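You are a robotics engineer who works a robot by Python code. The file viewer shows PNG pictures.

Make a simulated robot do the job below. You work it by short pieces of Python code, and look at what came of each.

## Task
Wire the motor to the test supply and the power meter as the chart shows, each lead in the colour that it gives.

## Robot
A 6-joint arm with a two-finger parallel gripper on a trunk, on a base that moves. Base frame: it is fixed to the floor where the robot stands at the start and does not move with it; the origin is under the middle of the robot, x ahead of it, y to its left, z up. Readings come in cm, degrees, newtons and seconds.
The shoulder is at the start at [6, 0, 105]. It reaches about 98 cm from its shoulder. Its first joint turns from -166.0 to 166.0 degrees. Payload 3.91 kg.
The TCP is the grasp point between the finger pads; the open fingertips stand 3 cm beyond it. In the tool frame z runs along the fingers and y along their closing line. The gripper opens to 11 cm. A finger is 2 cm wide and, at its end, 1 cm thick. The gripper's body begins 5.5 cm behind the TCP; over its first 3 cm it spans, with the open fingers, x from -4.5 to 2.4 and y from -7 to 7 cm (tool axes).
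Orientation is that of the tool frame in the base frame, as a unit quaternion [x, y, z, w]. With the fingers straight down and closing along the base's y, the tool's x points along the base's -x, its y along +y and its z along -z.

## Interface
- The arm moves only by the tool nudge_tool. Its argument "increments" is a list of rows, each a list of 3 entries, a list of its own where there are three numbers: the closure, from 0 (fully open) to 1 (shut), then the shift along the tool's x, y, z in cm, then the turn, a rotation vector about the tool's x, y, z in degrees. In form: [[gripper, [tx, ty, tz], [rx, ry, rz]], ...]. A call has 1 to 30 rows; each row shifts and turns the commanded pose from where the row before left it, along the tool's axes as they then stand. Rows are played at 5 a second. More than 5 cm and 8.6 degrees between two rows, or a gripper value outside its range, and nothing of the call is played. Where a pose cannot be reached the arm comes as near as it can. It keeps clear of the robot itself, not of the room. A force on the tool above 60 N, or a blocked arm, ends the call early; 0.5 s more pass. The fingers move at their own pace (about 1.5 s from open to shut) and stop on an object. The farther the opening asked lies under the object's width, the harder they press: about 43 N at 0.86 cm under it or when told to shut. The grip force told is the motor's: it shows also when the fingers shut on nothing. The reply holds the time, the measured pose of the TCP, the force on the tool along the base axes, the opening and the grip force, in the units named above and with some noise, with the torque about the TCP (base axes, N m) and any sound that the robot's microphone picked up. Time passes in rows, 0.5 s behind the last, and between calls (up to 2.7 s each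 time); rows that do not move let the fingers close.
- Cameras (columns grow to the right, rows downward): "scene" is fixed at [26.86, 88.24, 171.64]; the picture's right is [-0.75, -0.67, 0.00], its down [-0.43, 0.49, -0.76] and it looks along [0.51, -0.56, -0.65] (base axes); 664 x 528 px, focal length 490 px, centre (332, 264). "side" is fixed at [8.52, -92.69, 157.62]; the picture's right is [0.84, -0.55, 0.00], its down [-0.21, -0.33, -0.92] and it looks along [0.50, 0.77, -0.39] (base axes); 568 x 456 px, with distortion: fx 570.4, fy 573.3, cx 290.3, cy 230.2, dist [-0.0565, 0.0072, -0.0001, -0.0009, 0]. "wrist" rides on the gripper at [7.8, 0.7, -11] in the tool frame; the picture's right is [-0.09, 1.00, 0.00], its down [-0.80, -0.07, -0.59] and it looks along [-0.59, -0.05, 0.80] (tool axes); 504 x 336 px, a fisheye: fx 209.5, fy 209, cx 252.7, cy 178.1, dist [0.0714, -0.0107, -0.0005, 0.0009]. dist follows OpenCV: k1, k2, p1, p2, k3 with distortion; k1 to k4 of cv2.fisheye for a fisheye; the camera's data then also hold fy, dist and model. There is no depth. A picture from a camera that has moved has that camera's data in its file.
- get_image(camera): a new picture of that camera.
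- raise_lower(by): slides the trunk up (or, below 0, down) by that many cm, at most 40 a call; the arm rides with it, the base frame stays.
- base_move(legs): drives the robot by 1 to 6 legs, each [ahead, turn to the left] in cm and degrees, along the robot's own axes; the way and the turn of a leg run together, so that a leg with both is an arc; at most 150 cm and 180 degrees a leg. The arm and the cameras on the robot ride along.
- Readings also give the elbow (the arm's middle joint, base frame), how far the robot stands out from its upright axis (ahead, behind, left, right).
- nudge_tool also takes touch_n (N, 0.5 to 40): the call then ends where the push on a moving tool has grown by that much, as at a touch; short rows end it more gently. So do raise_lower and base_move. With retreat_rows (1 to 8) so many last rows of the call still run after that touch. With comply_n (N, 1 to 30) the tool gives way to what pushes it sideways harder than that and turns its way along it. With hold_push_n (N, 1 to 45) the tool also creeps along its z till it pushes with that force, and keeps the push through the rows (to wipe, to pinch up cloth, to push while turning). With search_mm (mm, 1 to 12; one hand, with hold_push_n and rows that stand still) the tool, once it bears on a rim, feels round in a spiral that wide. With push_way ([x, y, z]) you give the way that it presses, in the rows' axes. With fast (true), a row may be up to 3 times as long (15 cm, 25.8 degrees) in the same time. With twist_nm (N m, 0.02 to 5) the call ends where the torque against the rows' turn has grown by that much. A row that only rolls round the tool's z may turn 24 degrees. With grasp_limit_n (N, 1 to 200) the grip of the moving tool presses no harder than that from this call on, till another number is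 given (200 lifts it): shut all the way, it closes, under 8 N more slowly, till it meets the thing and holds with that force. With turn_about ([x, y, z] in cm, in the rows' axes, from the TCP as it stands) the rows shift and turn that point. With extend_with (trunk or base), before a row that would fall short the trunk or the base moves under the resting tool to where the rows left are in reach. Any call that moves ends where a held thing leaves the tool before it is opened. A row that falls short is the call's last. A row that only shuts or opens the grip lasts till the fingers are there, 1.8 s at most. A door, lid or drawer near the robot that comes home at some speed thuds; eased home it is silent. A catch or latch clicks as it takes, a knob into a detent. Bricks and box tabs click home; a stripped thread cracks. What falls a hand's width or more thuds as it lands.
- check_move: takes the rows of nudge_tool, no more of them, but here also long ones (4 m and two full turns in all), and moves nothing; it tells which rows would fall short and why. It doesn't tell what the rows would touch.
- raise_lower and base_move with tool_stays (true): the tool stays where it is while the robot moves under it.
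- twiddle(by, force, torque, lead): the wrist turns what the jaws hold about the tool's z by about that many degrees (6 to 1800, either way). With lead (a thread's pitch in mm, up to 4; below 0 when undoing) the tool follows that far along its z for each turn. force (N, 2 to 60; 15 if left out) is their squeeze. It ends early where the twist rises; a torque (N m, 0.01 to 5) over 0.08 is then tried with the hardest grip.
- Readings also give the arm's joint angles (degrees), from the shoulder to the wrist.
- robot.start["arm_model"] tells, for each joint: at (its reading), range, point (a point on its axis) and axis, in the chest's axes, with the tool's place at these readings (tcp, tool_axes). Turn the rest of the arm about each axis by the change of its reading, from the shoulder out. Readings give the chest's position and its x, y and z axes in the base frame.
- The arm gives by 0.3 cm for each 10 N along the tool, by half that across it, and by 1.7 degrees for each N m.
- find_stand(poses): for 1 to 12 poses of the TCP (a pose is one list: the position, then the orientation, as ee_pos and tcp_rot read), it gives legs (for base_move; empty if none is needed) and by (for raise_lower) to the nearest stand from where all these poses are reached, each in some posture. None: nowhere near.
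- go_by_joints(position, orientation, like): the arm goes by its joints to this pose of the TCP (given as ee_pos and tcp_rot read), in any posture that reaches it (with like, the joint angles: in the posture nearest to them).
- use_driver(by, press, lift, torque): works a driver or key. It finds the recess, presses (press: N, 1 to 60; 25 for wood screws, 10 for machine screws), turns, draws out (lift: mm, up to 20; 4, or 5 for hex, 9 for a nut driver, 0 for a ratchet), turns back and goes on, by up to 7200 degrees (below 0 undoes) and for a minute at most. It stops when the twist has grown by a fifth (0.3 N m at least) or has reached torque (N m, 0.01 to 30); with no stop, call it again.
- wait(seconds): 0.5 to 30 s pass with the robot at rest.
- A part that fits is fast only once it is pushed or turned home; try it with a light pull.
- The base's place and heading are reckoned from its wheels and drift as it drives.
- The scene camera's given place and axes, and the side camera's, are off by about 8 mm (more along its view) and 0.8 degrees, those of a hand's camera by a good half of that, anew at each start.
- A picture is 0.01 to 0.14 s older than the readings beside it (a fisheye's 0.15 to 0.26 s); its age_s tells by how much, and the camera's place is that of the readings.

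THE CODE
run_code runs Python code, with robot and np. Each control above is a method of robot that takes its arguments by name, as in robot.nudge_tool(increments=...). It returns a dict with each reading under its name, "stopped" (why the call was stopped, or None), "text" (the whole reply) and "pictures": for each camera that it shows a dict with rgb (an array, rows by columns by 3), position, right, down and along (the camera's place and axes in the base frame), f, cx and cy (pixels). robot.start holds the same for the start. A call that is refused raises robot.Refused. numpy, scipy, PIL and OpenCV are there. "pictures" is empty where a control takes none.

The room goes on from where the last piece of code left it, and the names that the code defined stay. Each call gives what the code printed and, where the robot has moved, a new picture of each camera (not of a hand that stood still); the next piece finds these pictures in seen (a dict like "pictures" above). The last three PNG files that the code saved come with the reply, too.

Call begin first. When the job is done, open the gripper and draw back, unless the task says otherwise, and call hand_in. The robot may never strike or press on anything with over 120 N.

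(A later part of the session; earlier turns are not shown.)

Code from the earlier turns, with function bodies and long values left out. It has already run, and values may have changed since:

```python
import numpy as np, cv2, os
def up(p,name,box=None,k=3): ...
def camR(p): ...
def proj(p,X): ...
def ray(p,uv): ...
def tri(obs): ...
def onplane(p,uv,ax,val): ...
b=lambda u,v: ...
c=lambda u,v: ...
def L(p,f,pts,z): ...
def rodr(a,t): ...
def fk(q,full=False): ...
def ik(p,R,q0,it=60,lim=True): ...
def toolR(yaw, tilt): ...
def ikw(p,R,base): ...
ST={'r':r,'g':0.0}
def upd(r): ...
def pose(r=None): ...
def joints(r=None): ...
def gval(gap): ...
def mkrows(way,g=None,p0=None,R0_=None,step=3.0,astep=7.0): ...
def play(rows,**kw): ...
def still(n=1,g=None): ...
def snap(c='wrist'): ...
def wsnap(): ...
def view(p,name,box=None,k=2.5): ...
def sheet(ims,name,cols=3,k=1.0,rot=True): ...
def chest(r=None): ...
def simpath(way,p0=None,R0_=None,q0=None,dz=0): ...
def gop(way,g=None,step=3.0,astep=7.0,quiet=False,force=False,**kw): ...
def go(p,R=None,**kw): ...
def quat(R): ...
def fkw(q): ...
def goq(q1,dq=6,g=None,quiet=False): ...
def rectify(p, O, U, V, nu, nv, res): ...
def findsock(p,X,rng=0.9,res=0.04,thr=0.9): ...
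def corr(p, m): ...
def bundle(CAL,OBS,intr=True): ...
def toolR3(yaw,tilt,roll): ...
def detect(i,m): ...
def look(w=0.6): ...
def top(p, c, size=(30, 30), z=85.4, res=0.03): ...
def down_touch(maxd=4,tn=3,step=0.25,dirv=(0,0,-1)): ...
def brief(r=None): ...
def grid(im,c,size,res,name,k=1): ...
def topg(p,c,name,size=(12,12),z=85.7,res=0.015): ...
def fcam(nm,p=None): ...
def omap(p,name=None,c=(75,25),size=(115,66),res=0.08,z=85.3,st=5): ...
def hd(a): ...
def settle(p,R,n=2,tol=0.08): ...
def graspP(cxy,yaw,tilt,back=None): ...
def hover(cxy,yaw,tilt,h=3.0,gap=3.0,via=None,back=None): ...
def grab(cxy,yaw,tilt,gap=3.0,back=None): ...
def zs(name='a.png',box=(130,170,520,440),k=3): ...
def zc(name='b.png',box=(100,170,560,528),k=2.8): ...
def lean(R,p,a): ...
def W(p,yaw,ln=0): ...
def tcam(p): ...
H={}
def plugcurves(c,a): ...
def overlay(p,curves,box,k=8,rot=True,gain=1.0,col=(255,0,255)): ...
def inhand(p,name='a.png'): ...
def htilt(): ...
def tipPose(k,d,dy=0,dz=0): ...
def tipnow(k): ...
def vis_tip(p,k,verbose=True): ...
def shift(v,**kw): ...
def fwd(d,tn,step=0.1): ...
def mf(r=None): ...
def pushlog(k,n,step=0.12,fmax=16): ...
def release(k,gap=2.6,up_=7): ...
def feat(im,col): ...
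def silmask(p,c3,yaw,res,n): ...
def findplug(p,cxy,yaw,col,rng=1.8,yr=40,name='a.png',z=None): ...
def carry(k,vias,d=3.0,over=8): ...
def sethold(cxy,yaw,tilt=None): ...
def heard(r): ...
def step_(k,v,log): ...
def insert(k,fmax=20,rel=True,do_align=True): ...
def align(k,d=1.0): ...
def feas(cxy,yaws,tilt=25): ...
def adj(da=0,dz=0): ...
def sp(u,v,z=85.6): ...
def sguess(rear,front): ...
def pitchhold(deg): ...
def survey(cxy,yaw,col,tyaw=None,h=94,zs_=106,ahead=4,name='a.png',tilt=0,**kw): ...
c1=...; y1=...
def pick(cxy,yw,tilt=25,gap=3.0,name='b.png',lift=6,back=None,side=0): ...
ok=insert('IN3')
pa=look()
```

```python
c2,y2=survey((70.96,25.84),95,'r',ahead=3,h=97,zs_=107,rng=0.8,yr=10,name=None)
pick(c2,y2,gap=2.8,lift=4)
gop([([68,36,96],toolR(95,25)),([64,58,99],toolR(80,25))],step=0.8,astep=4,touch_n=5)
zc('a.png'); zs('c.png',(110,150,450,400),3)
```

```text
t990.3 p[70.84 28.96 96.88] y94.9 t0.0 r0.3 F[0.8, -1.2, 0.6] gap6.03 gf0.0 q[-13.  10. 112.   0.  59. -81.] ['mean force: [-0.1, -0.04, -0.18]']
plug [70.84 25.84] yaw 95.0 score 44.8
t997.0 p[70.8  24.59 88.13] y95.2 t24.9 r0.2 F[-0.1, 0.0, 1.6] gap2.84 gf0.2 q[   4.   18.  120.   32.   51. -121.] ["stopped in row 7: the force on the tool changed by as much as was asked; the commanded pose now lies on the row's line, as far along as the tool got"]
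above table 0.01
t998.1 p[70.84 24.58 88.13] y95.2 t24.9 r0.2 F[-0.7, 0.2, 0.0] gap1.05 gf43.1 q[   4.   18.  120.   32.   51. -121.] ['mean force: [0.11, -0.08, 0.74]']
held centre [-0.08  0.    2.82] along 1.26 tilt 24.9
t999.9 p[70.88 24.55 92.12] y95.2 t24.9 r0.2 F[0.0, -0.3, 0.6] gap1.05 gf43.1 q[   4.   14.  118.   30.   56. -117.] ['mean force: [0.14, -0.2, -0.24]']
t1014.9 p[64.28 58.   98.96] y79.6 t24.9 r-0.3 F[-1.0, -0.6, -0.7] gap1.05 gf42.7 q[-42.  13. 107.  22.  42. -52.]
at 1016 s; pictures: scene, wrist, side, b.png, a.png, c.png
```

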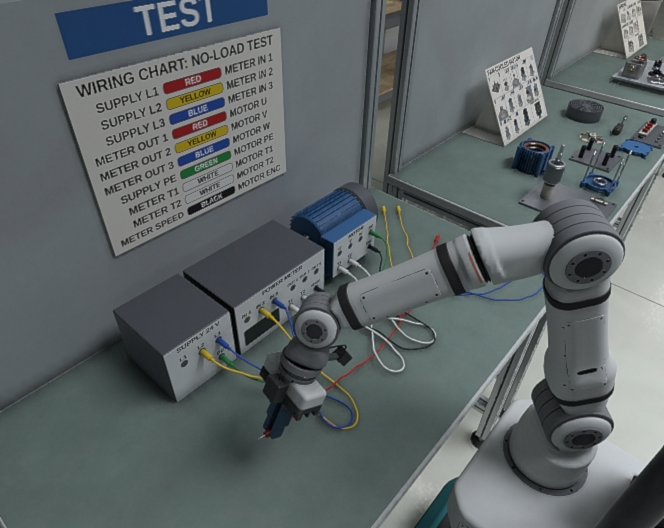

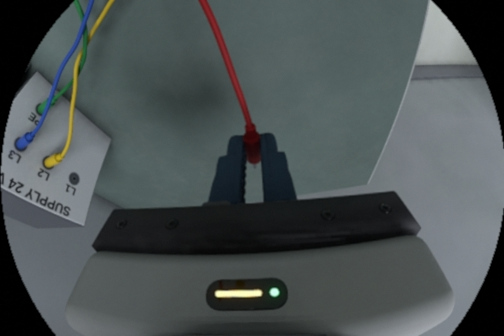

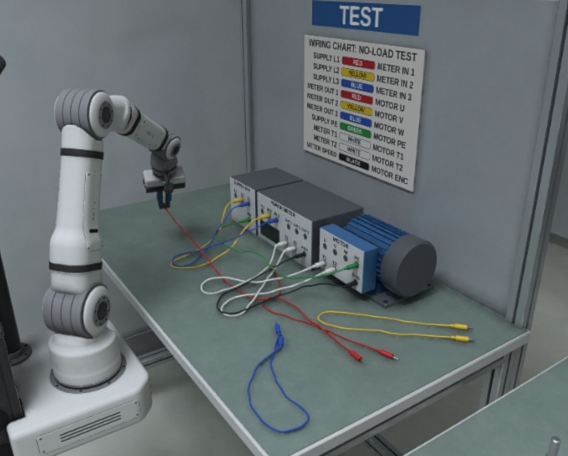

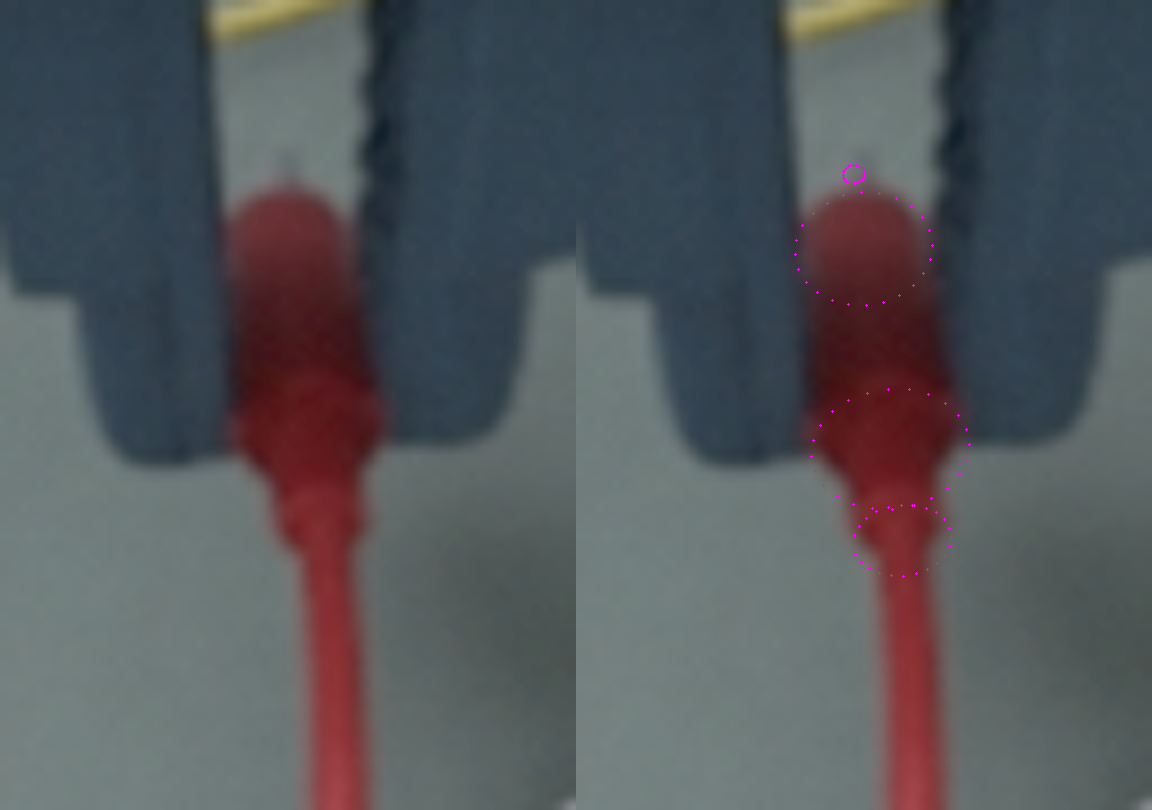

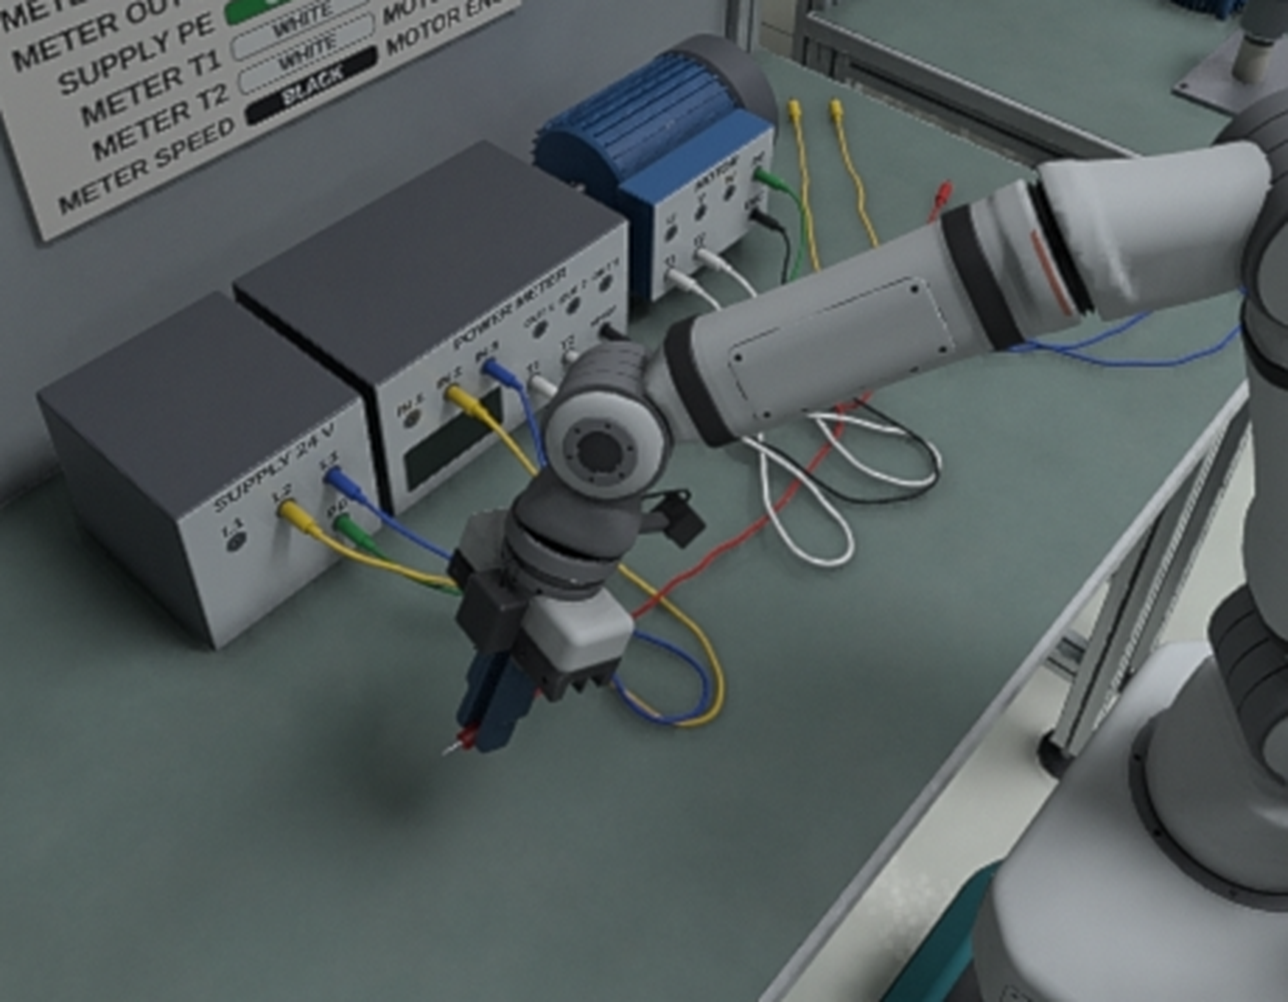

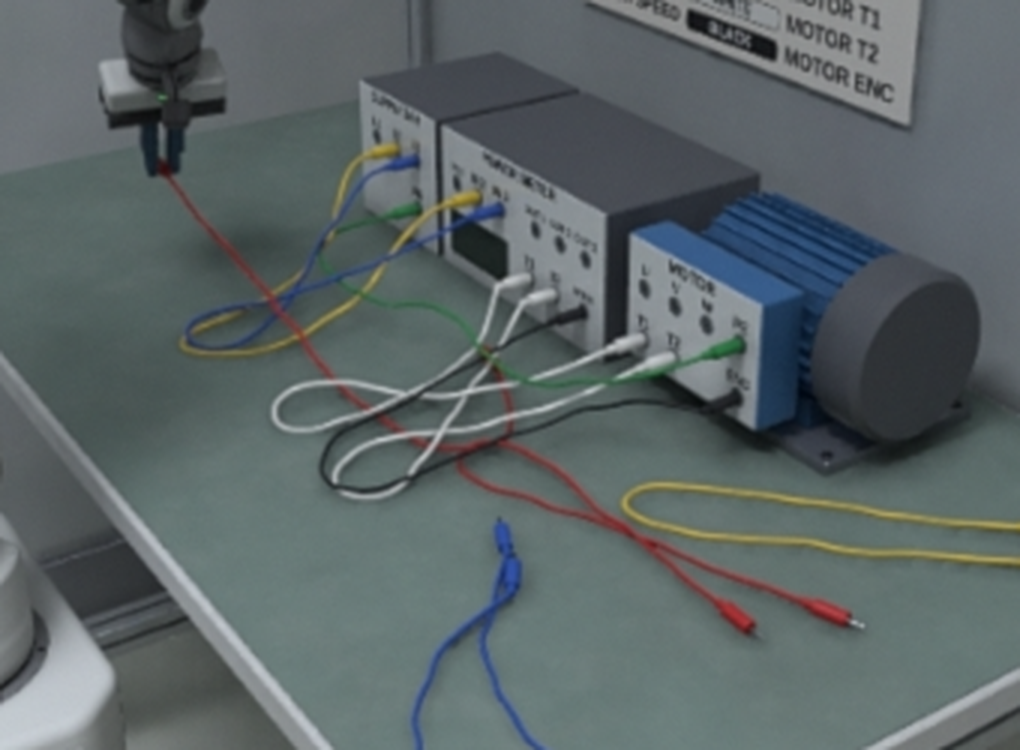

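```python
adj(0.12)
p,R=tipPose('L1',2.0)
r=gop([([74,61,101],toolR(30,25)),(p+[-1,0,2],R),(p,R)],step=0.6,astep=3,touch_n=5)
if not r['stopped']:
    ok=insert('L1')
    pa=look(); view(pa,'b.png',(100,0,400,200),3)
    if ok:
        gop([([76,45,112],toolR(0,10)),([77,12,110],toolR(0,0)),([77,12,104],toolR(0,0))],g=0.0); pa=look()
        omap(pa,'a.png',(73,10),(54,34),0.04); zs('c.png',(110,150,450,400),3)
```

```text
t1025.7 p[82.93 60.01 97.06] y0.2 t24.8 r0.1 F[0.2, -0.8, 0.6] gap1.05 gf42.9 q[-41.  35.  76. -21.  52.  52.] 
seen [('IN1', [0.11, -0.01])] tip off [-0.77 -0.12  0.09]
seen [('IN1', [0.14, 0.02])] tip off [-0.62 -0.12  0.01]
seen [('IN1', [0.04, -0.03])] tip off [-0.76  0.08  0.04]
first [ 0.36  0.1  -0.12] [-3.3 -2.  -1.7] [] stopped=False | 0.57:-3,-1,-2 | 0.65:-5,-1,-2 | 0.75:-6,-2,-1 | 0.74:-9,-2,-2 | 1.07:-9,-2,-1 | 1.07:-8,-2,-0heard: snap | 1.28:-9,-1,0 | 1.28:-14,-2,-1
pull 1.28:-10,-2,-0 | 1.28:-3,-1,-0 | 1.28:-3,-1,-1 | 1.28:0,-2,0 | 1.28:1,-2,0 | 1.28:4,-2,0 | 1.28:1,-3,-1
SEATED L1 1.28
t1048.9 p[ 83.36  60.05 107.05] y0.5 t25.0 r0.2 F[1.1, -0.7, -0.4] gap2.63 gf0.1 q[-41.  33.  63. -18.  65.  46.] 
t1054.2 p[ 77.13  11.92 103.86] y0.3 t0.1 r0.2 F[0.1, 0.2, -0.6] gap11.01 gf0.1 q[ 8. 13. 96.  0. 71. -8.]
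at 1055 s; pictures: scene, wrist, side, b.png, a.png, c.png
```

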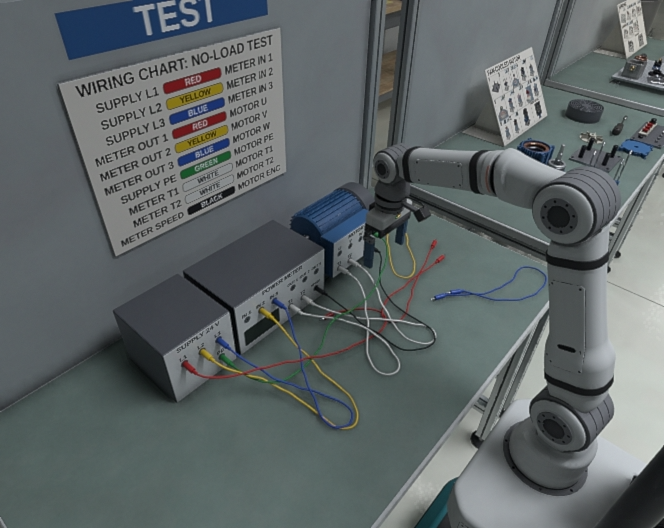

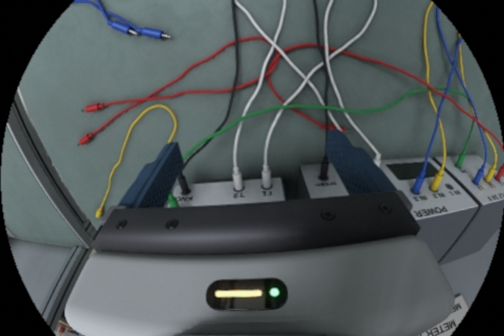

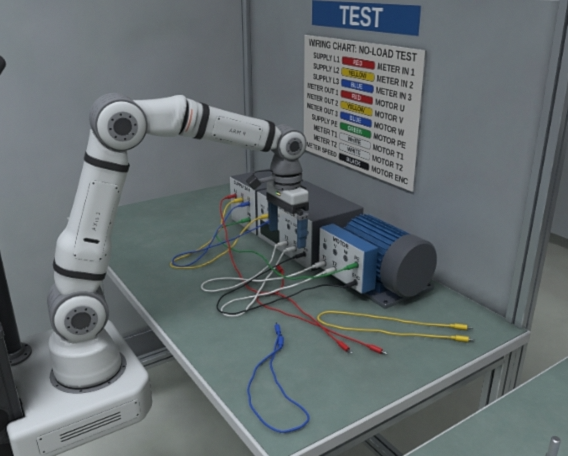

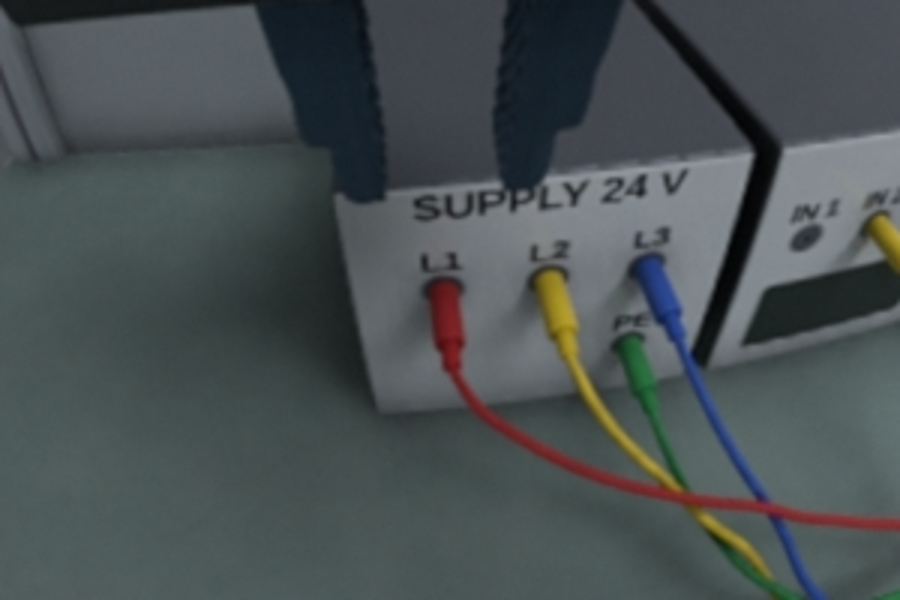

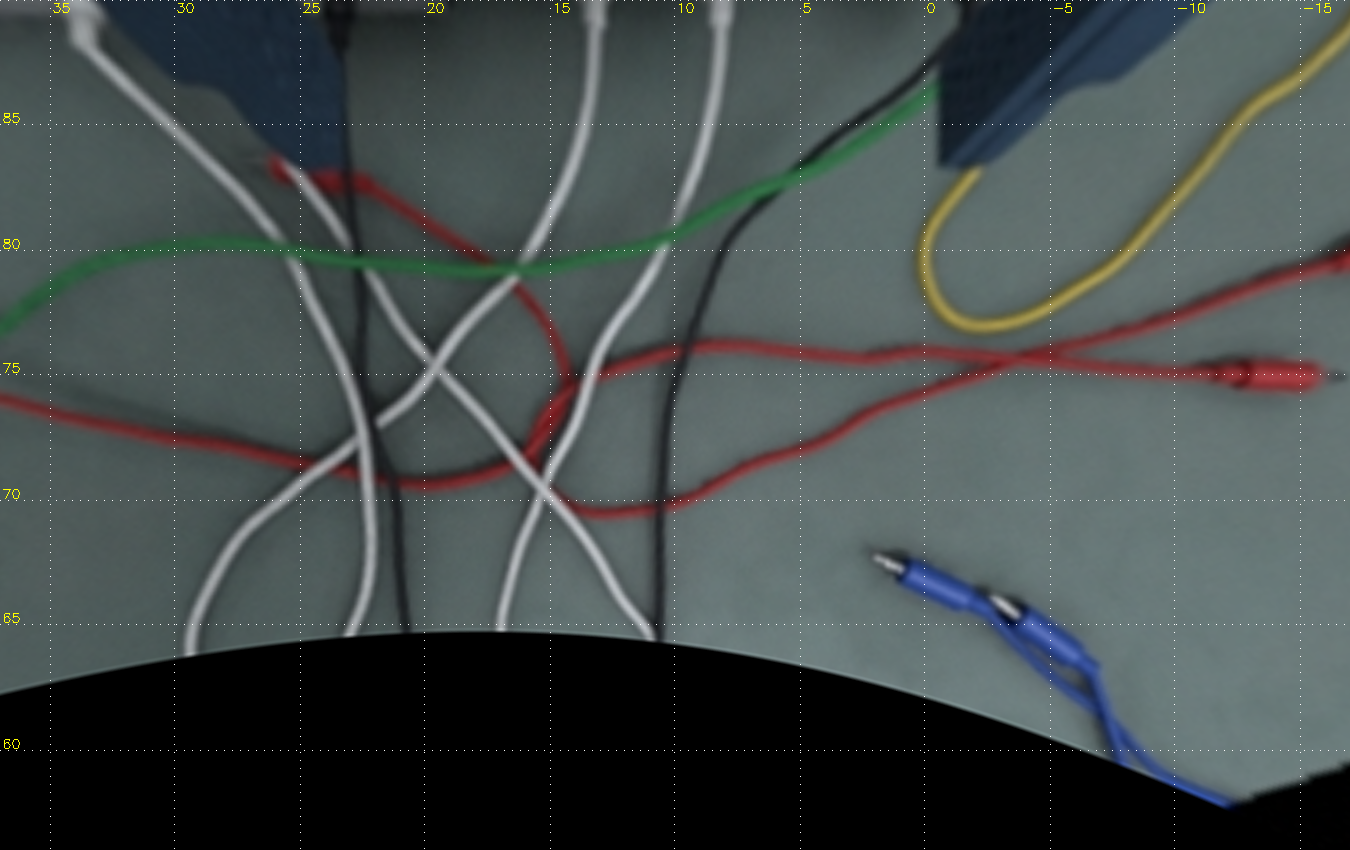

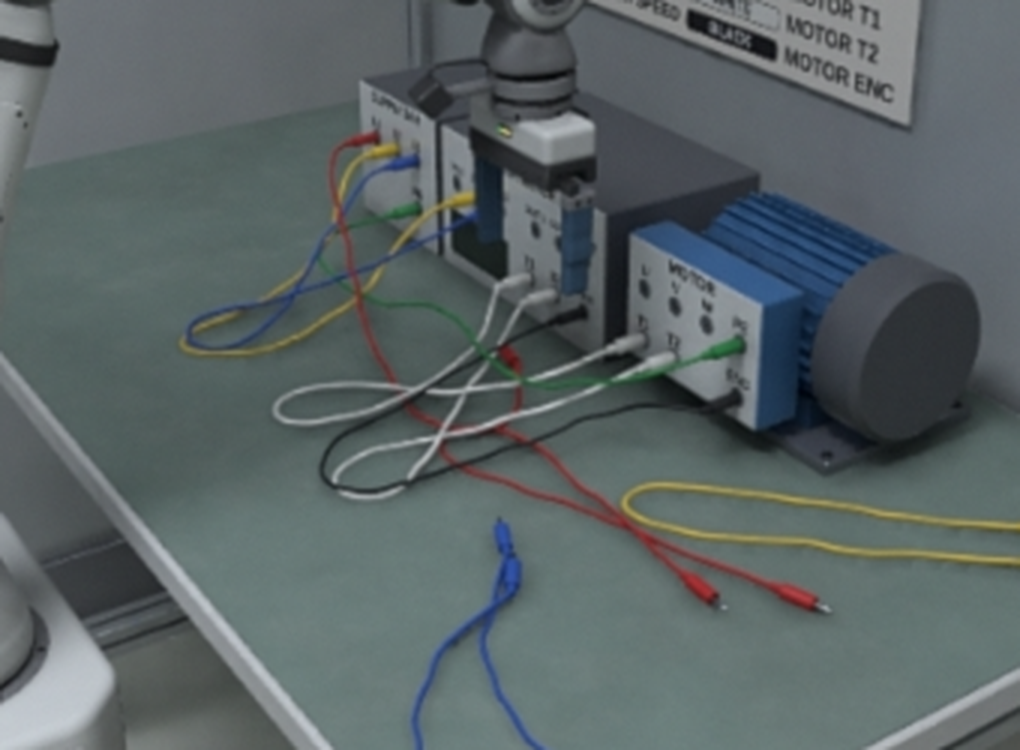

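```python
c1,y1=survey((80,-17.5),-70,'r',ahead=3,h=95,zs_=104,rng=2.0)
c2,y2=findplug(ST['pic'],(75,-14.3),-90,'r',name='c.png')
```

```text
t1059.1 p[ 80.93 -20.41  95.17] y-70.2 t0.4 r-0.3 F[-0.1, -0.4, 0.5] gap6.05 gf0.0 q[37. 40. 66. -0. 73. 34.] ['mean force: [-0.3, -0.5, 0.31]']
plug [ 79.92 -18.26] yaw -73.0 score 48.6
plug [ 74.8  -13.62] yaw -92.0 score 51.1
at 1059 s; pictures: scene, wrist, side, a.png, c.png
```

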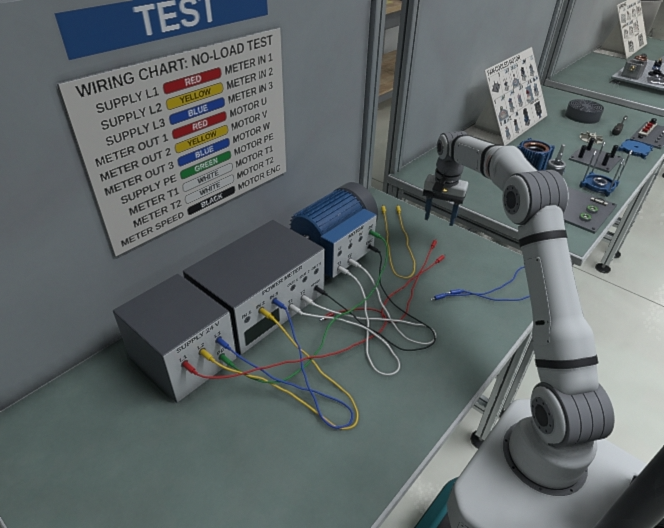

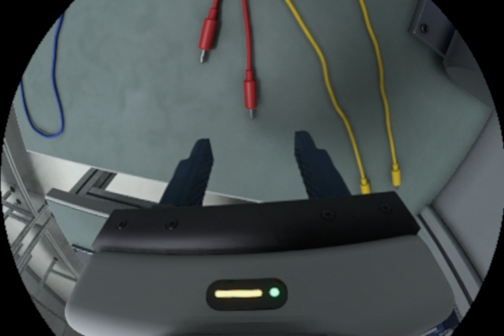

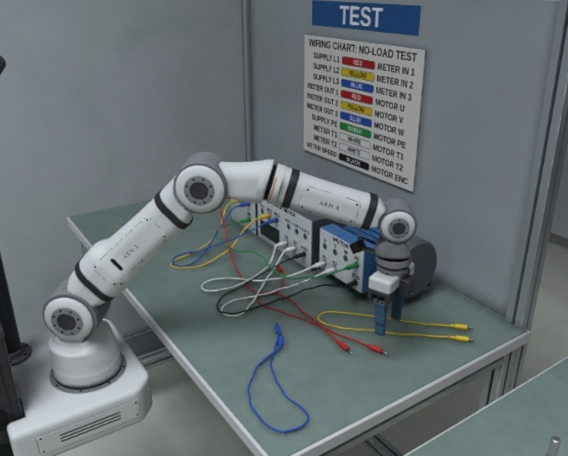

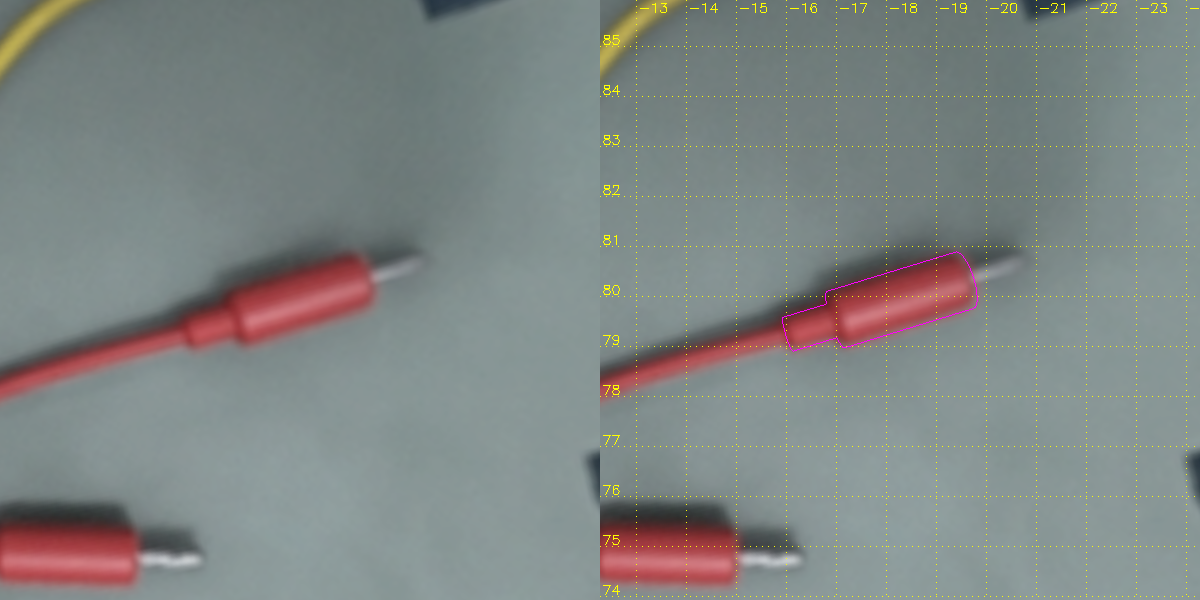

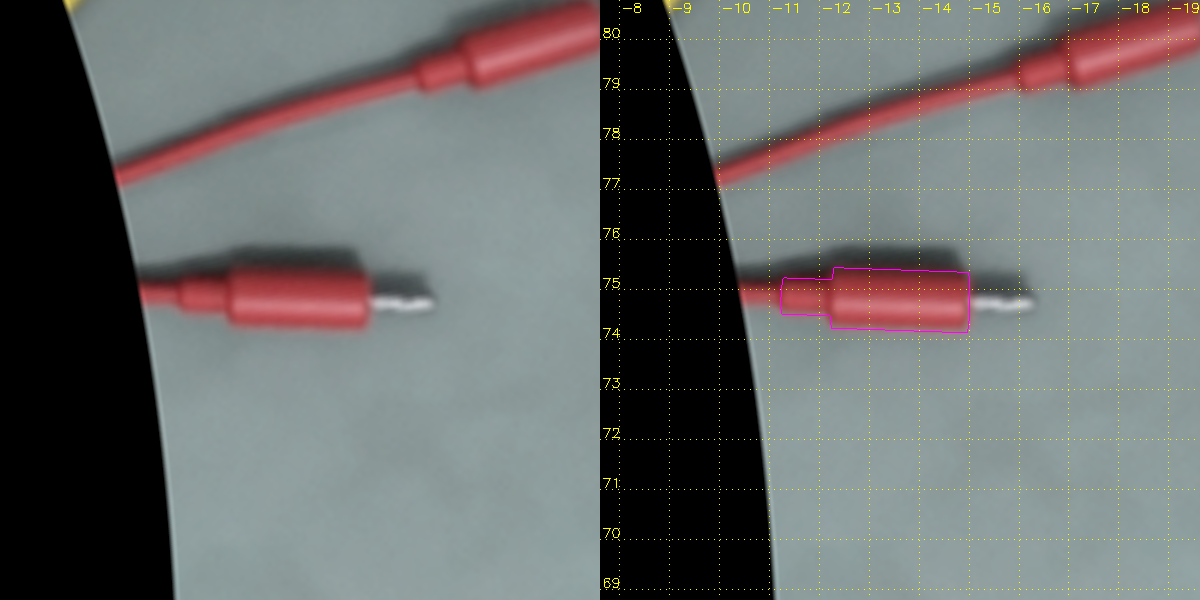

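```python
pick(c2,y2,lift=3)
r=gop([([76,-30,97],toolR(-88,25))],step=0.6,astep=3,touch_n=3.5)
zc('a.png')
if not r['stopped']:
    r=gop([([77,-30,112],toolR(-80,25))],step=0.6,astep=3,touch_n=3.5)
    zc('c.png')
```

```text
t1065.5 p[ 74.92 -12.26  88.12] y-92.0 t25.1 r0.0 F[0.5, -0.1, 2.0] gap3.04 gf0.0 q[ 26.  27. 105. -35.  43.  92.] ["stopped in row 7: the force on the tool changed by as much as was asked; the commanded pose now lies on the row's line, as far along as the tool got"]
above table -0.0
t1066.7 p[ 74.77 -12.3   88.14] y-92.0 t25.1 r0.0 F[-0.1, -0.5, 0.4] gap1.04 gf42.9 q[ 26.  27. 105. -35.  43.  92.] ['mean force: [0.07, -0.38, 1.04]']
held centre [-0.12  0.    2.84] along 1.32 tilt 25.1
t1068.3 p[ 74.78 -12.2   91.08] y-92.0 t25.1 r0.0 F[0.1, -0.9, -0.7] gap1.04 gf43.0 q[ 26.  25. 103. -33.  46.  88.] ['mean force: [0.2, 0.45, -0.08]']
t1077.0 p[ 76.18 -30.08  97.02] y-88.1 t25.2 r0.2 F[0.1, 0.6, -0.4] gap1.04 gf42.9 q[ 40.  35.  76. -23.  54.  59.] 
t1083.7 p[ 76.78 -29.88 111.93] y-79.6 t24.7 r-0.2 F[0.1, 0.6, -0.2] gap1.04 gf42.6 q[ 41.  33.  57. -16.  72.  42.]
at 1084 s; pictures: scene, wrist, side, b.png, a.png, c.png
```

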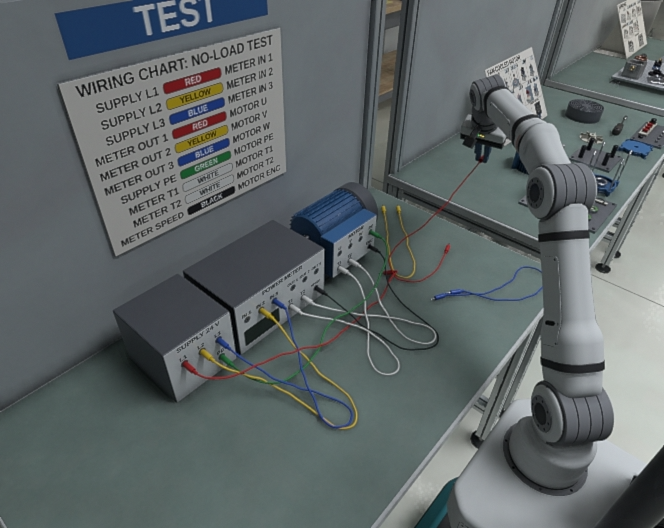

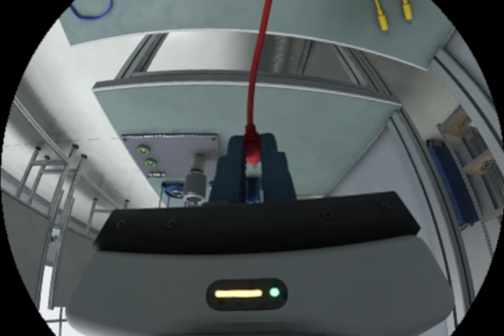

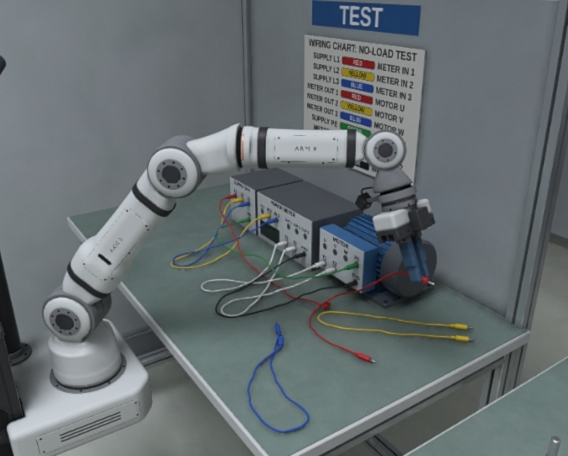

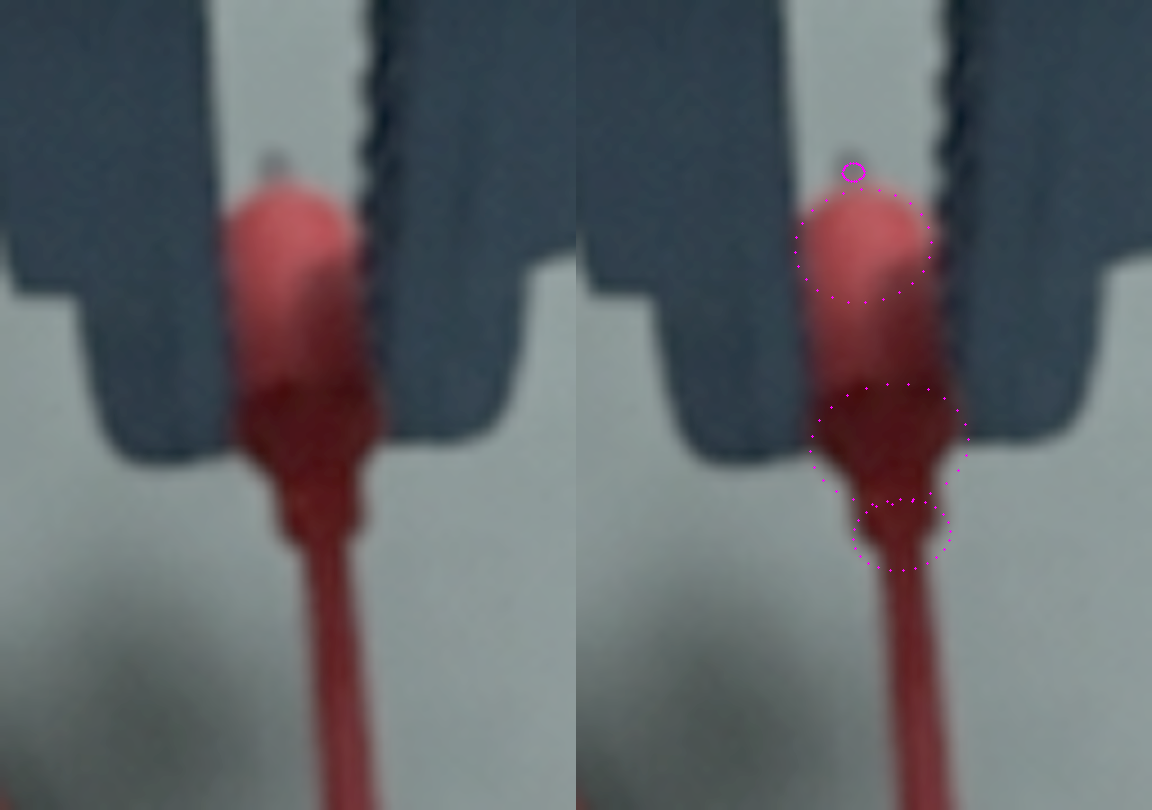

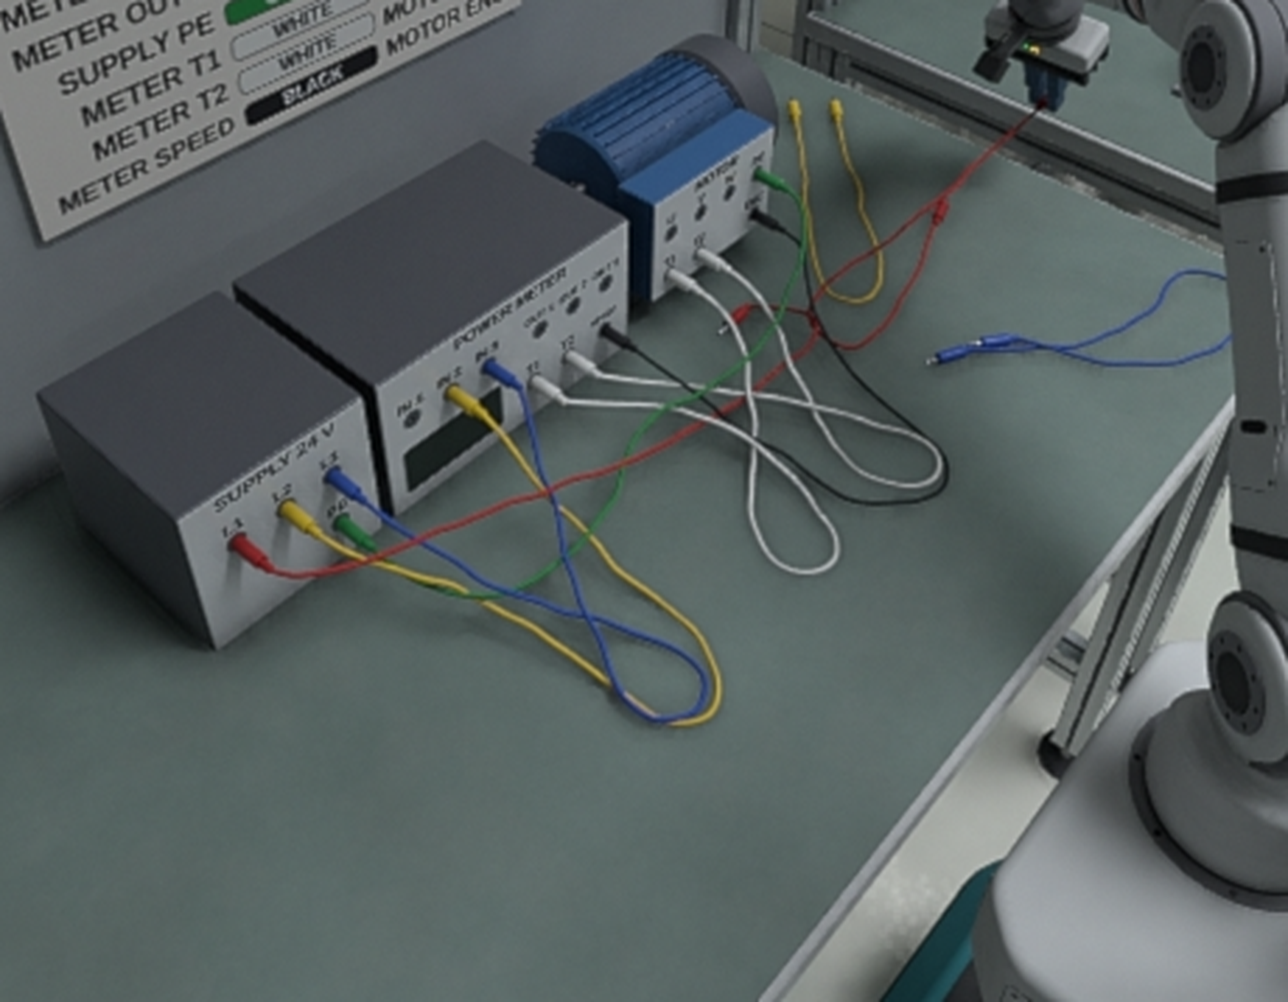

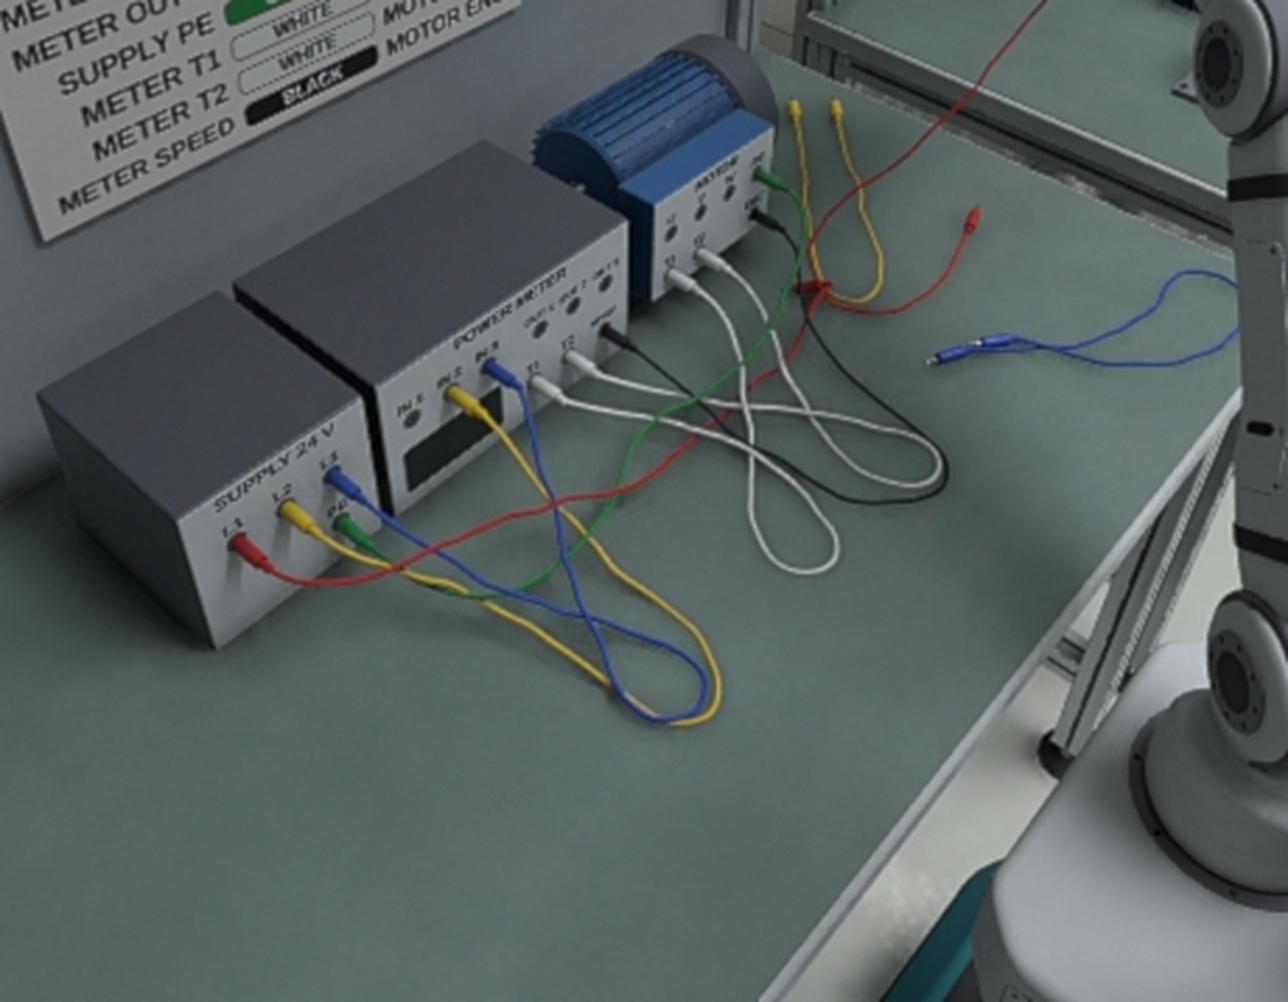

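```python
zs('a.png',(200,220,450,400),4.5)
r=gop([([72,-26,128],toolR(-55,30))],step=0.6,astep=3,touch_n=3.5)
zs('b.png',(200,220,450,400),4.5)
```

```text
t1091.5 p[ 72.08 -26.03 127.87] y-55.2 t29.9 r0.2 F[0.1, -0.1, 0.0] gap1.04 gf43.3 q[44. 22. 49. -6. 80. 11.]
at 1093 s; pictures: scene, wrist, side, a.png, b.png
```

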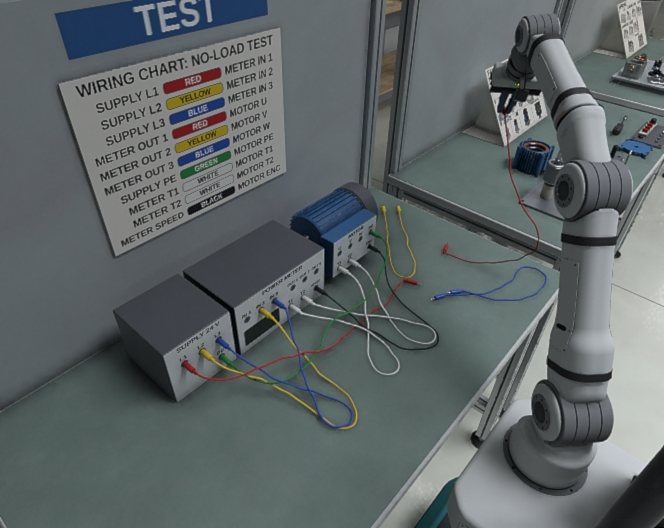

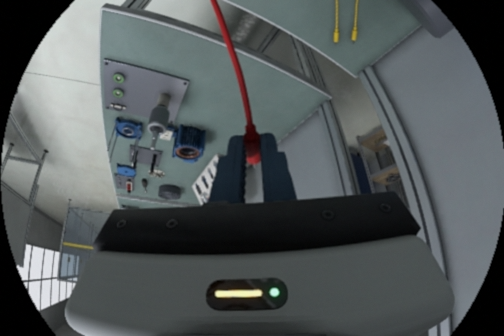

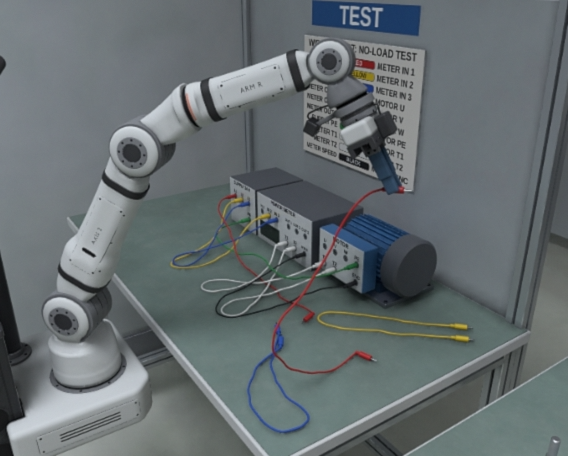

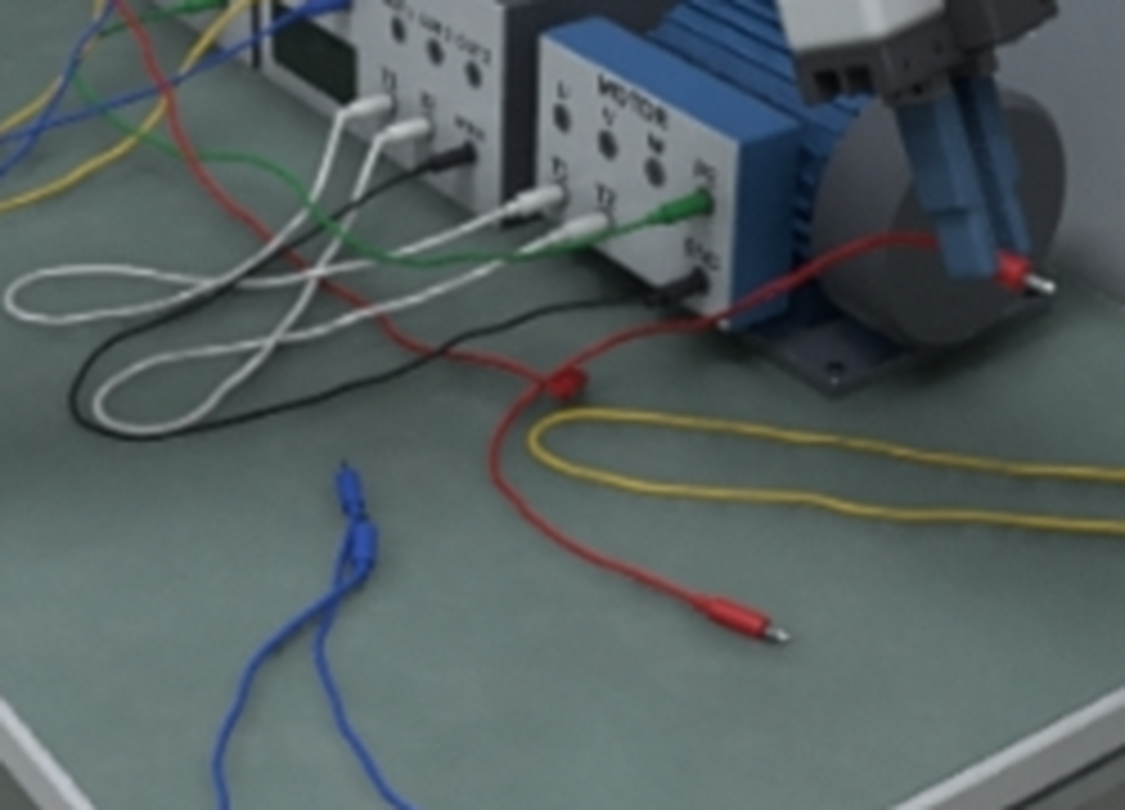

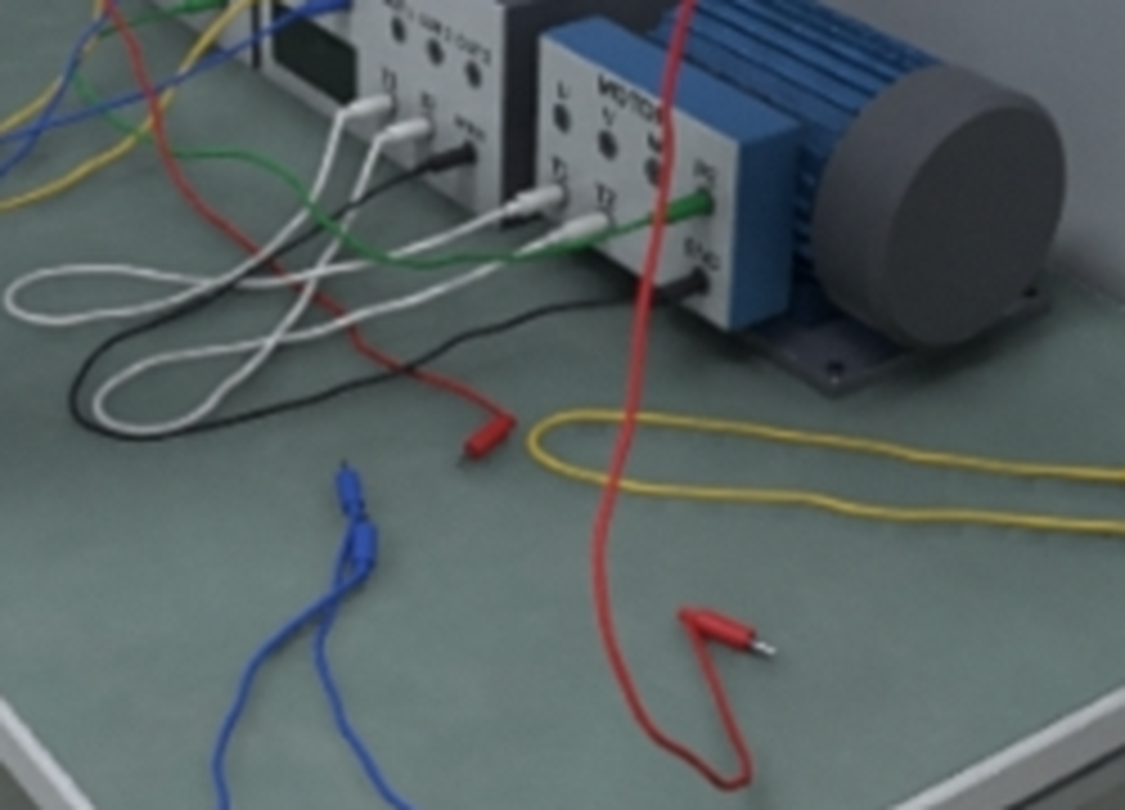

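```python
upd(robot.wait(seconds=2))
brief()
print(H)
zc('a.png')
zs('b.png',(0,0,568,456),2)
p=look(); view(p,'c.png',(0,0,504,336),2)
```

```text
t1098.3 p[ 72.08 -26.03 127.86] y-55.2 t29.9 r0.2 F[-1.5, -0.4, -0.2] gap1.04 gf43.0 q[44. 22. 49. -6. 80. 11.] ['mean force: [-0.1, -0.09, -0.31]']
{'c': array([-0.12,  0.  ,  2.84]), 'a': array([-0.91,  0.  ,  0.42])}
at 1102 s; pictures: scene, wrist, side, a.png, b.png, c.png
```

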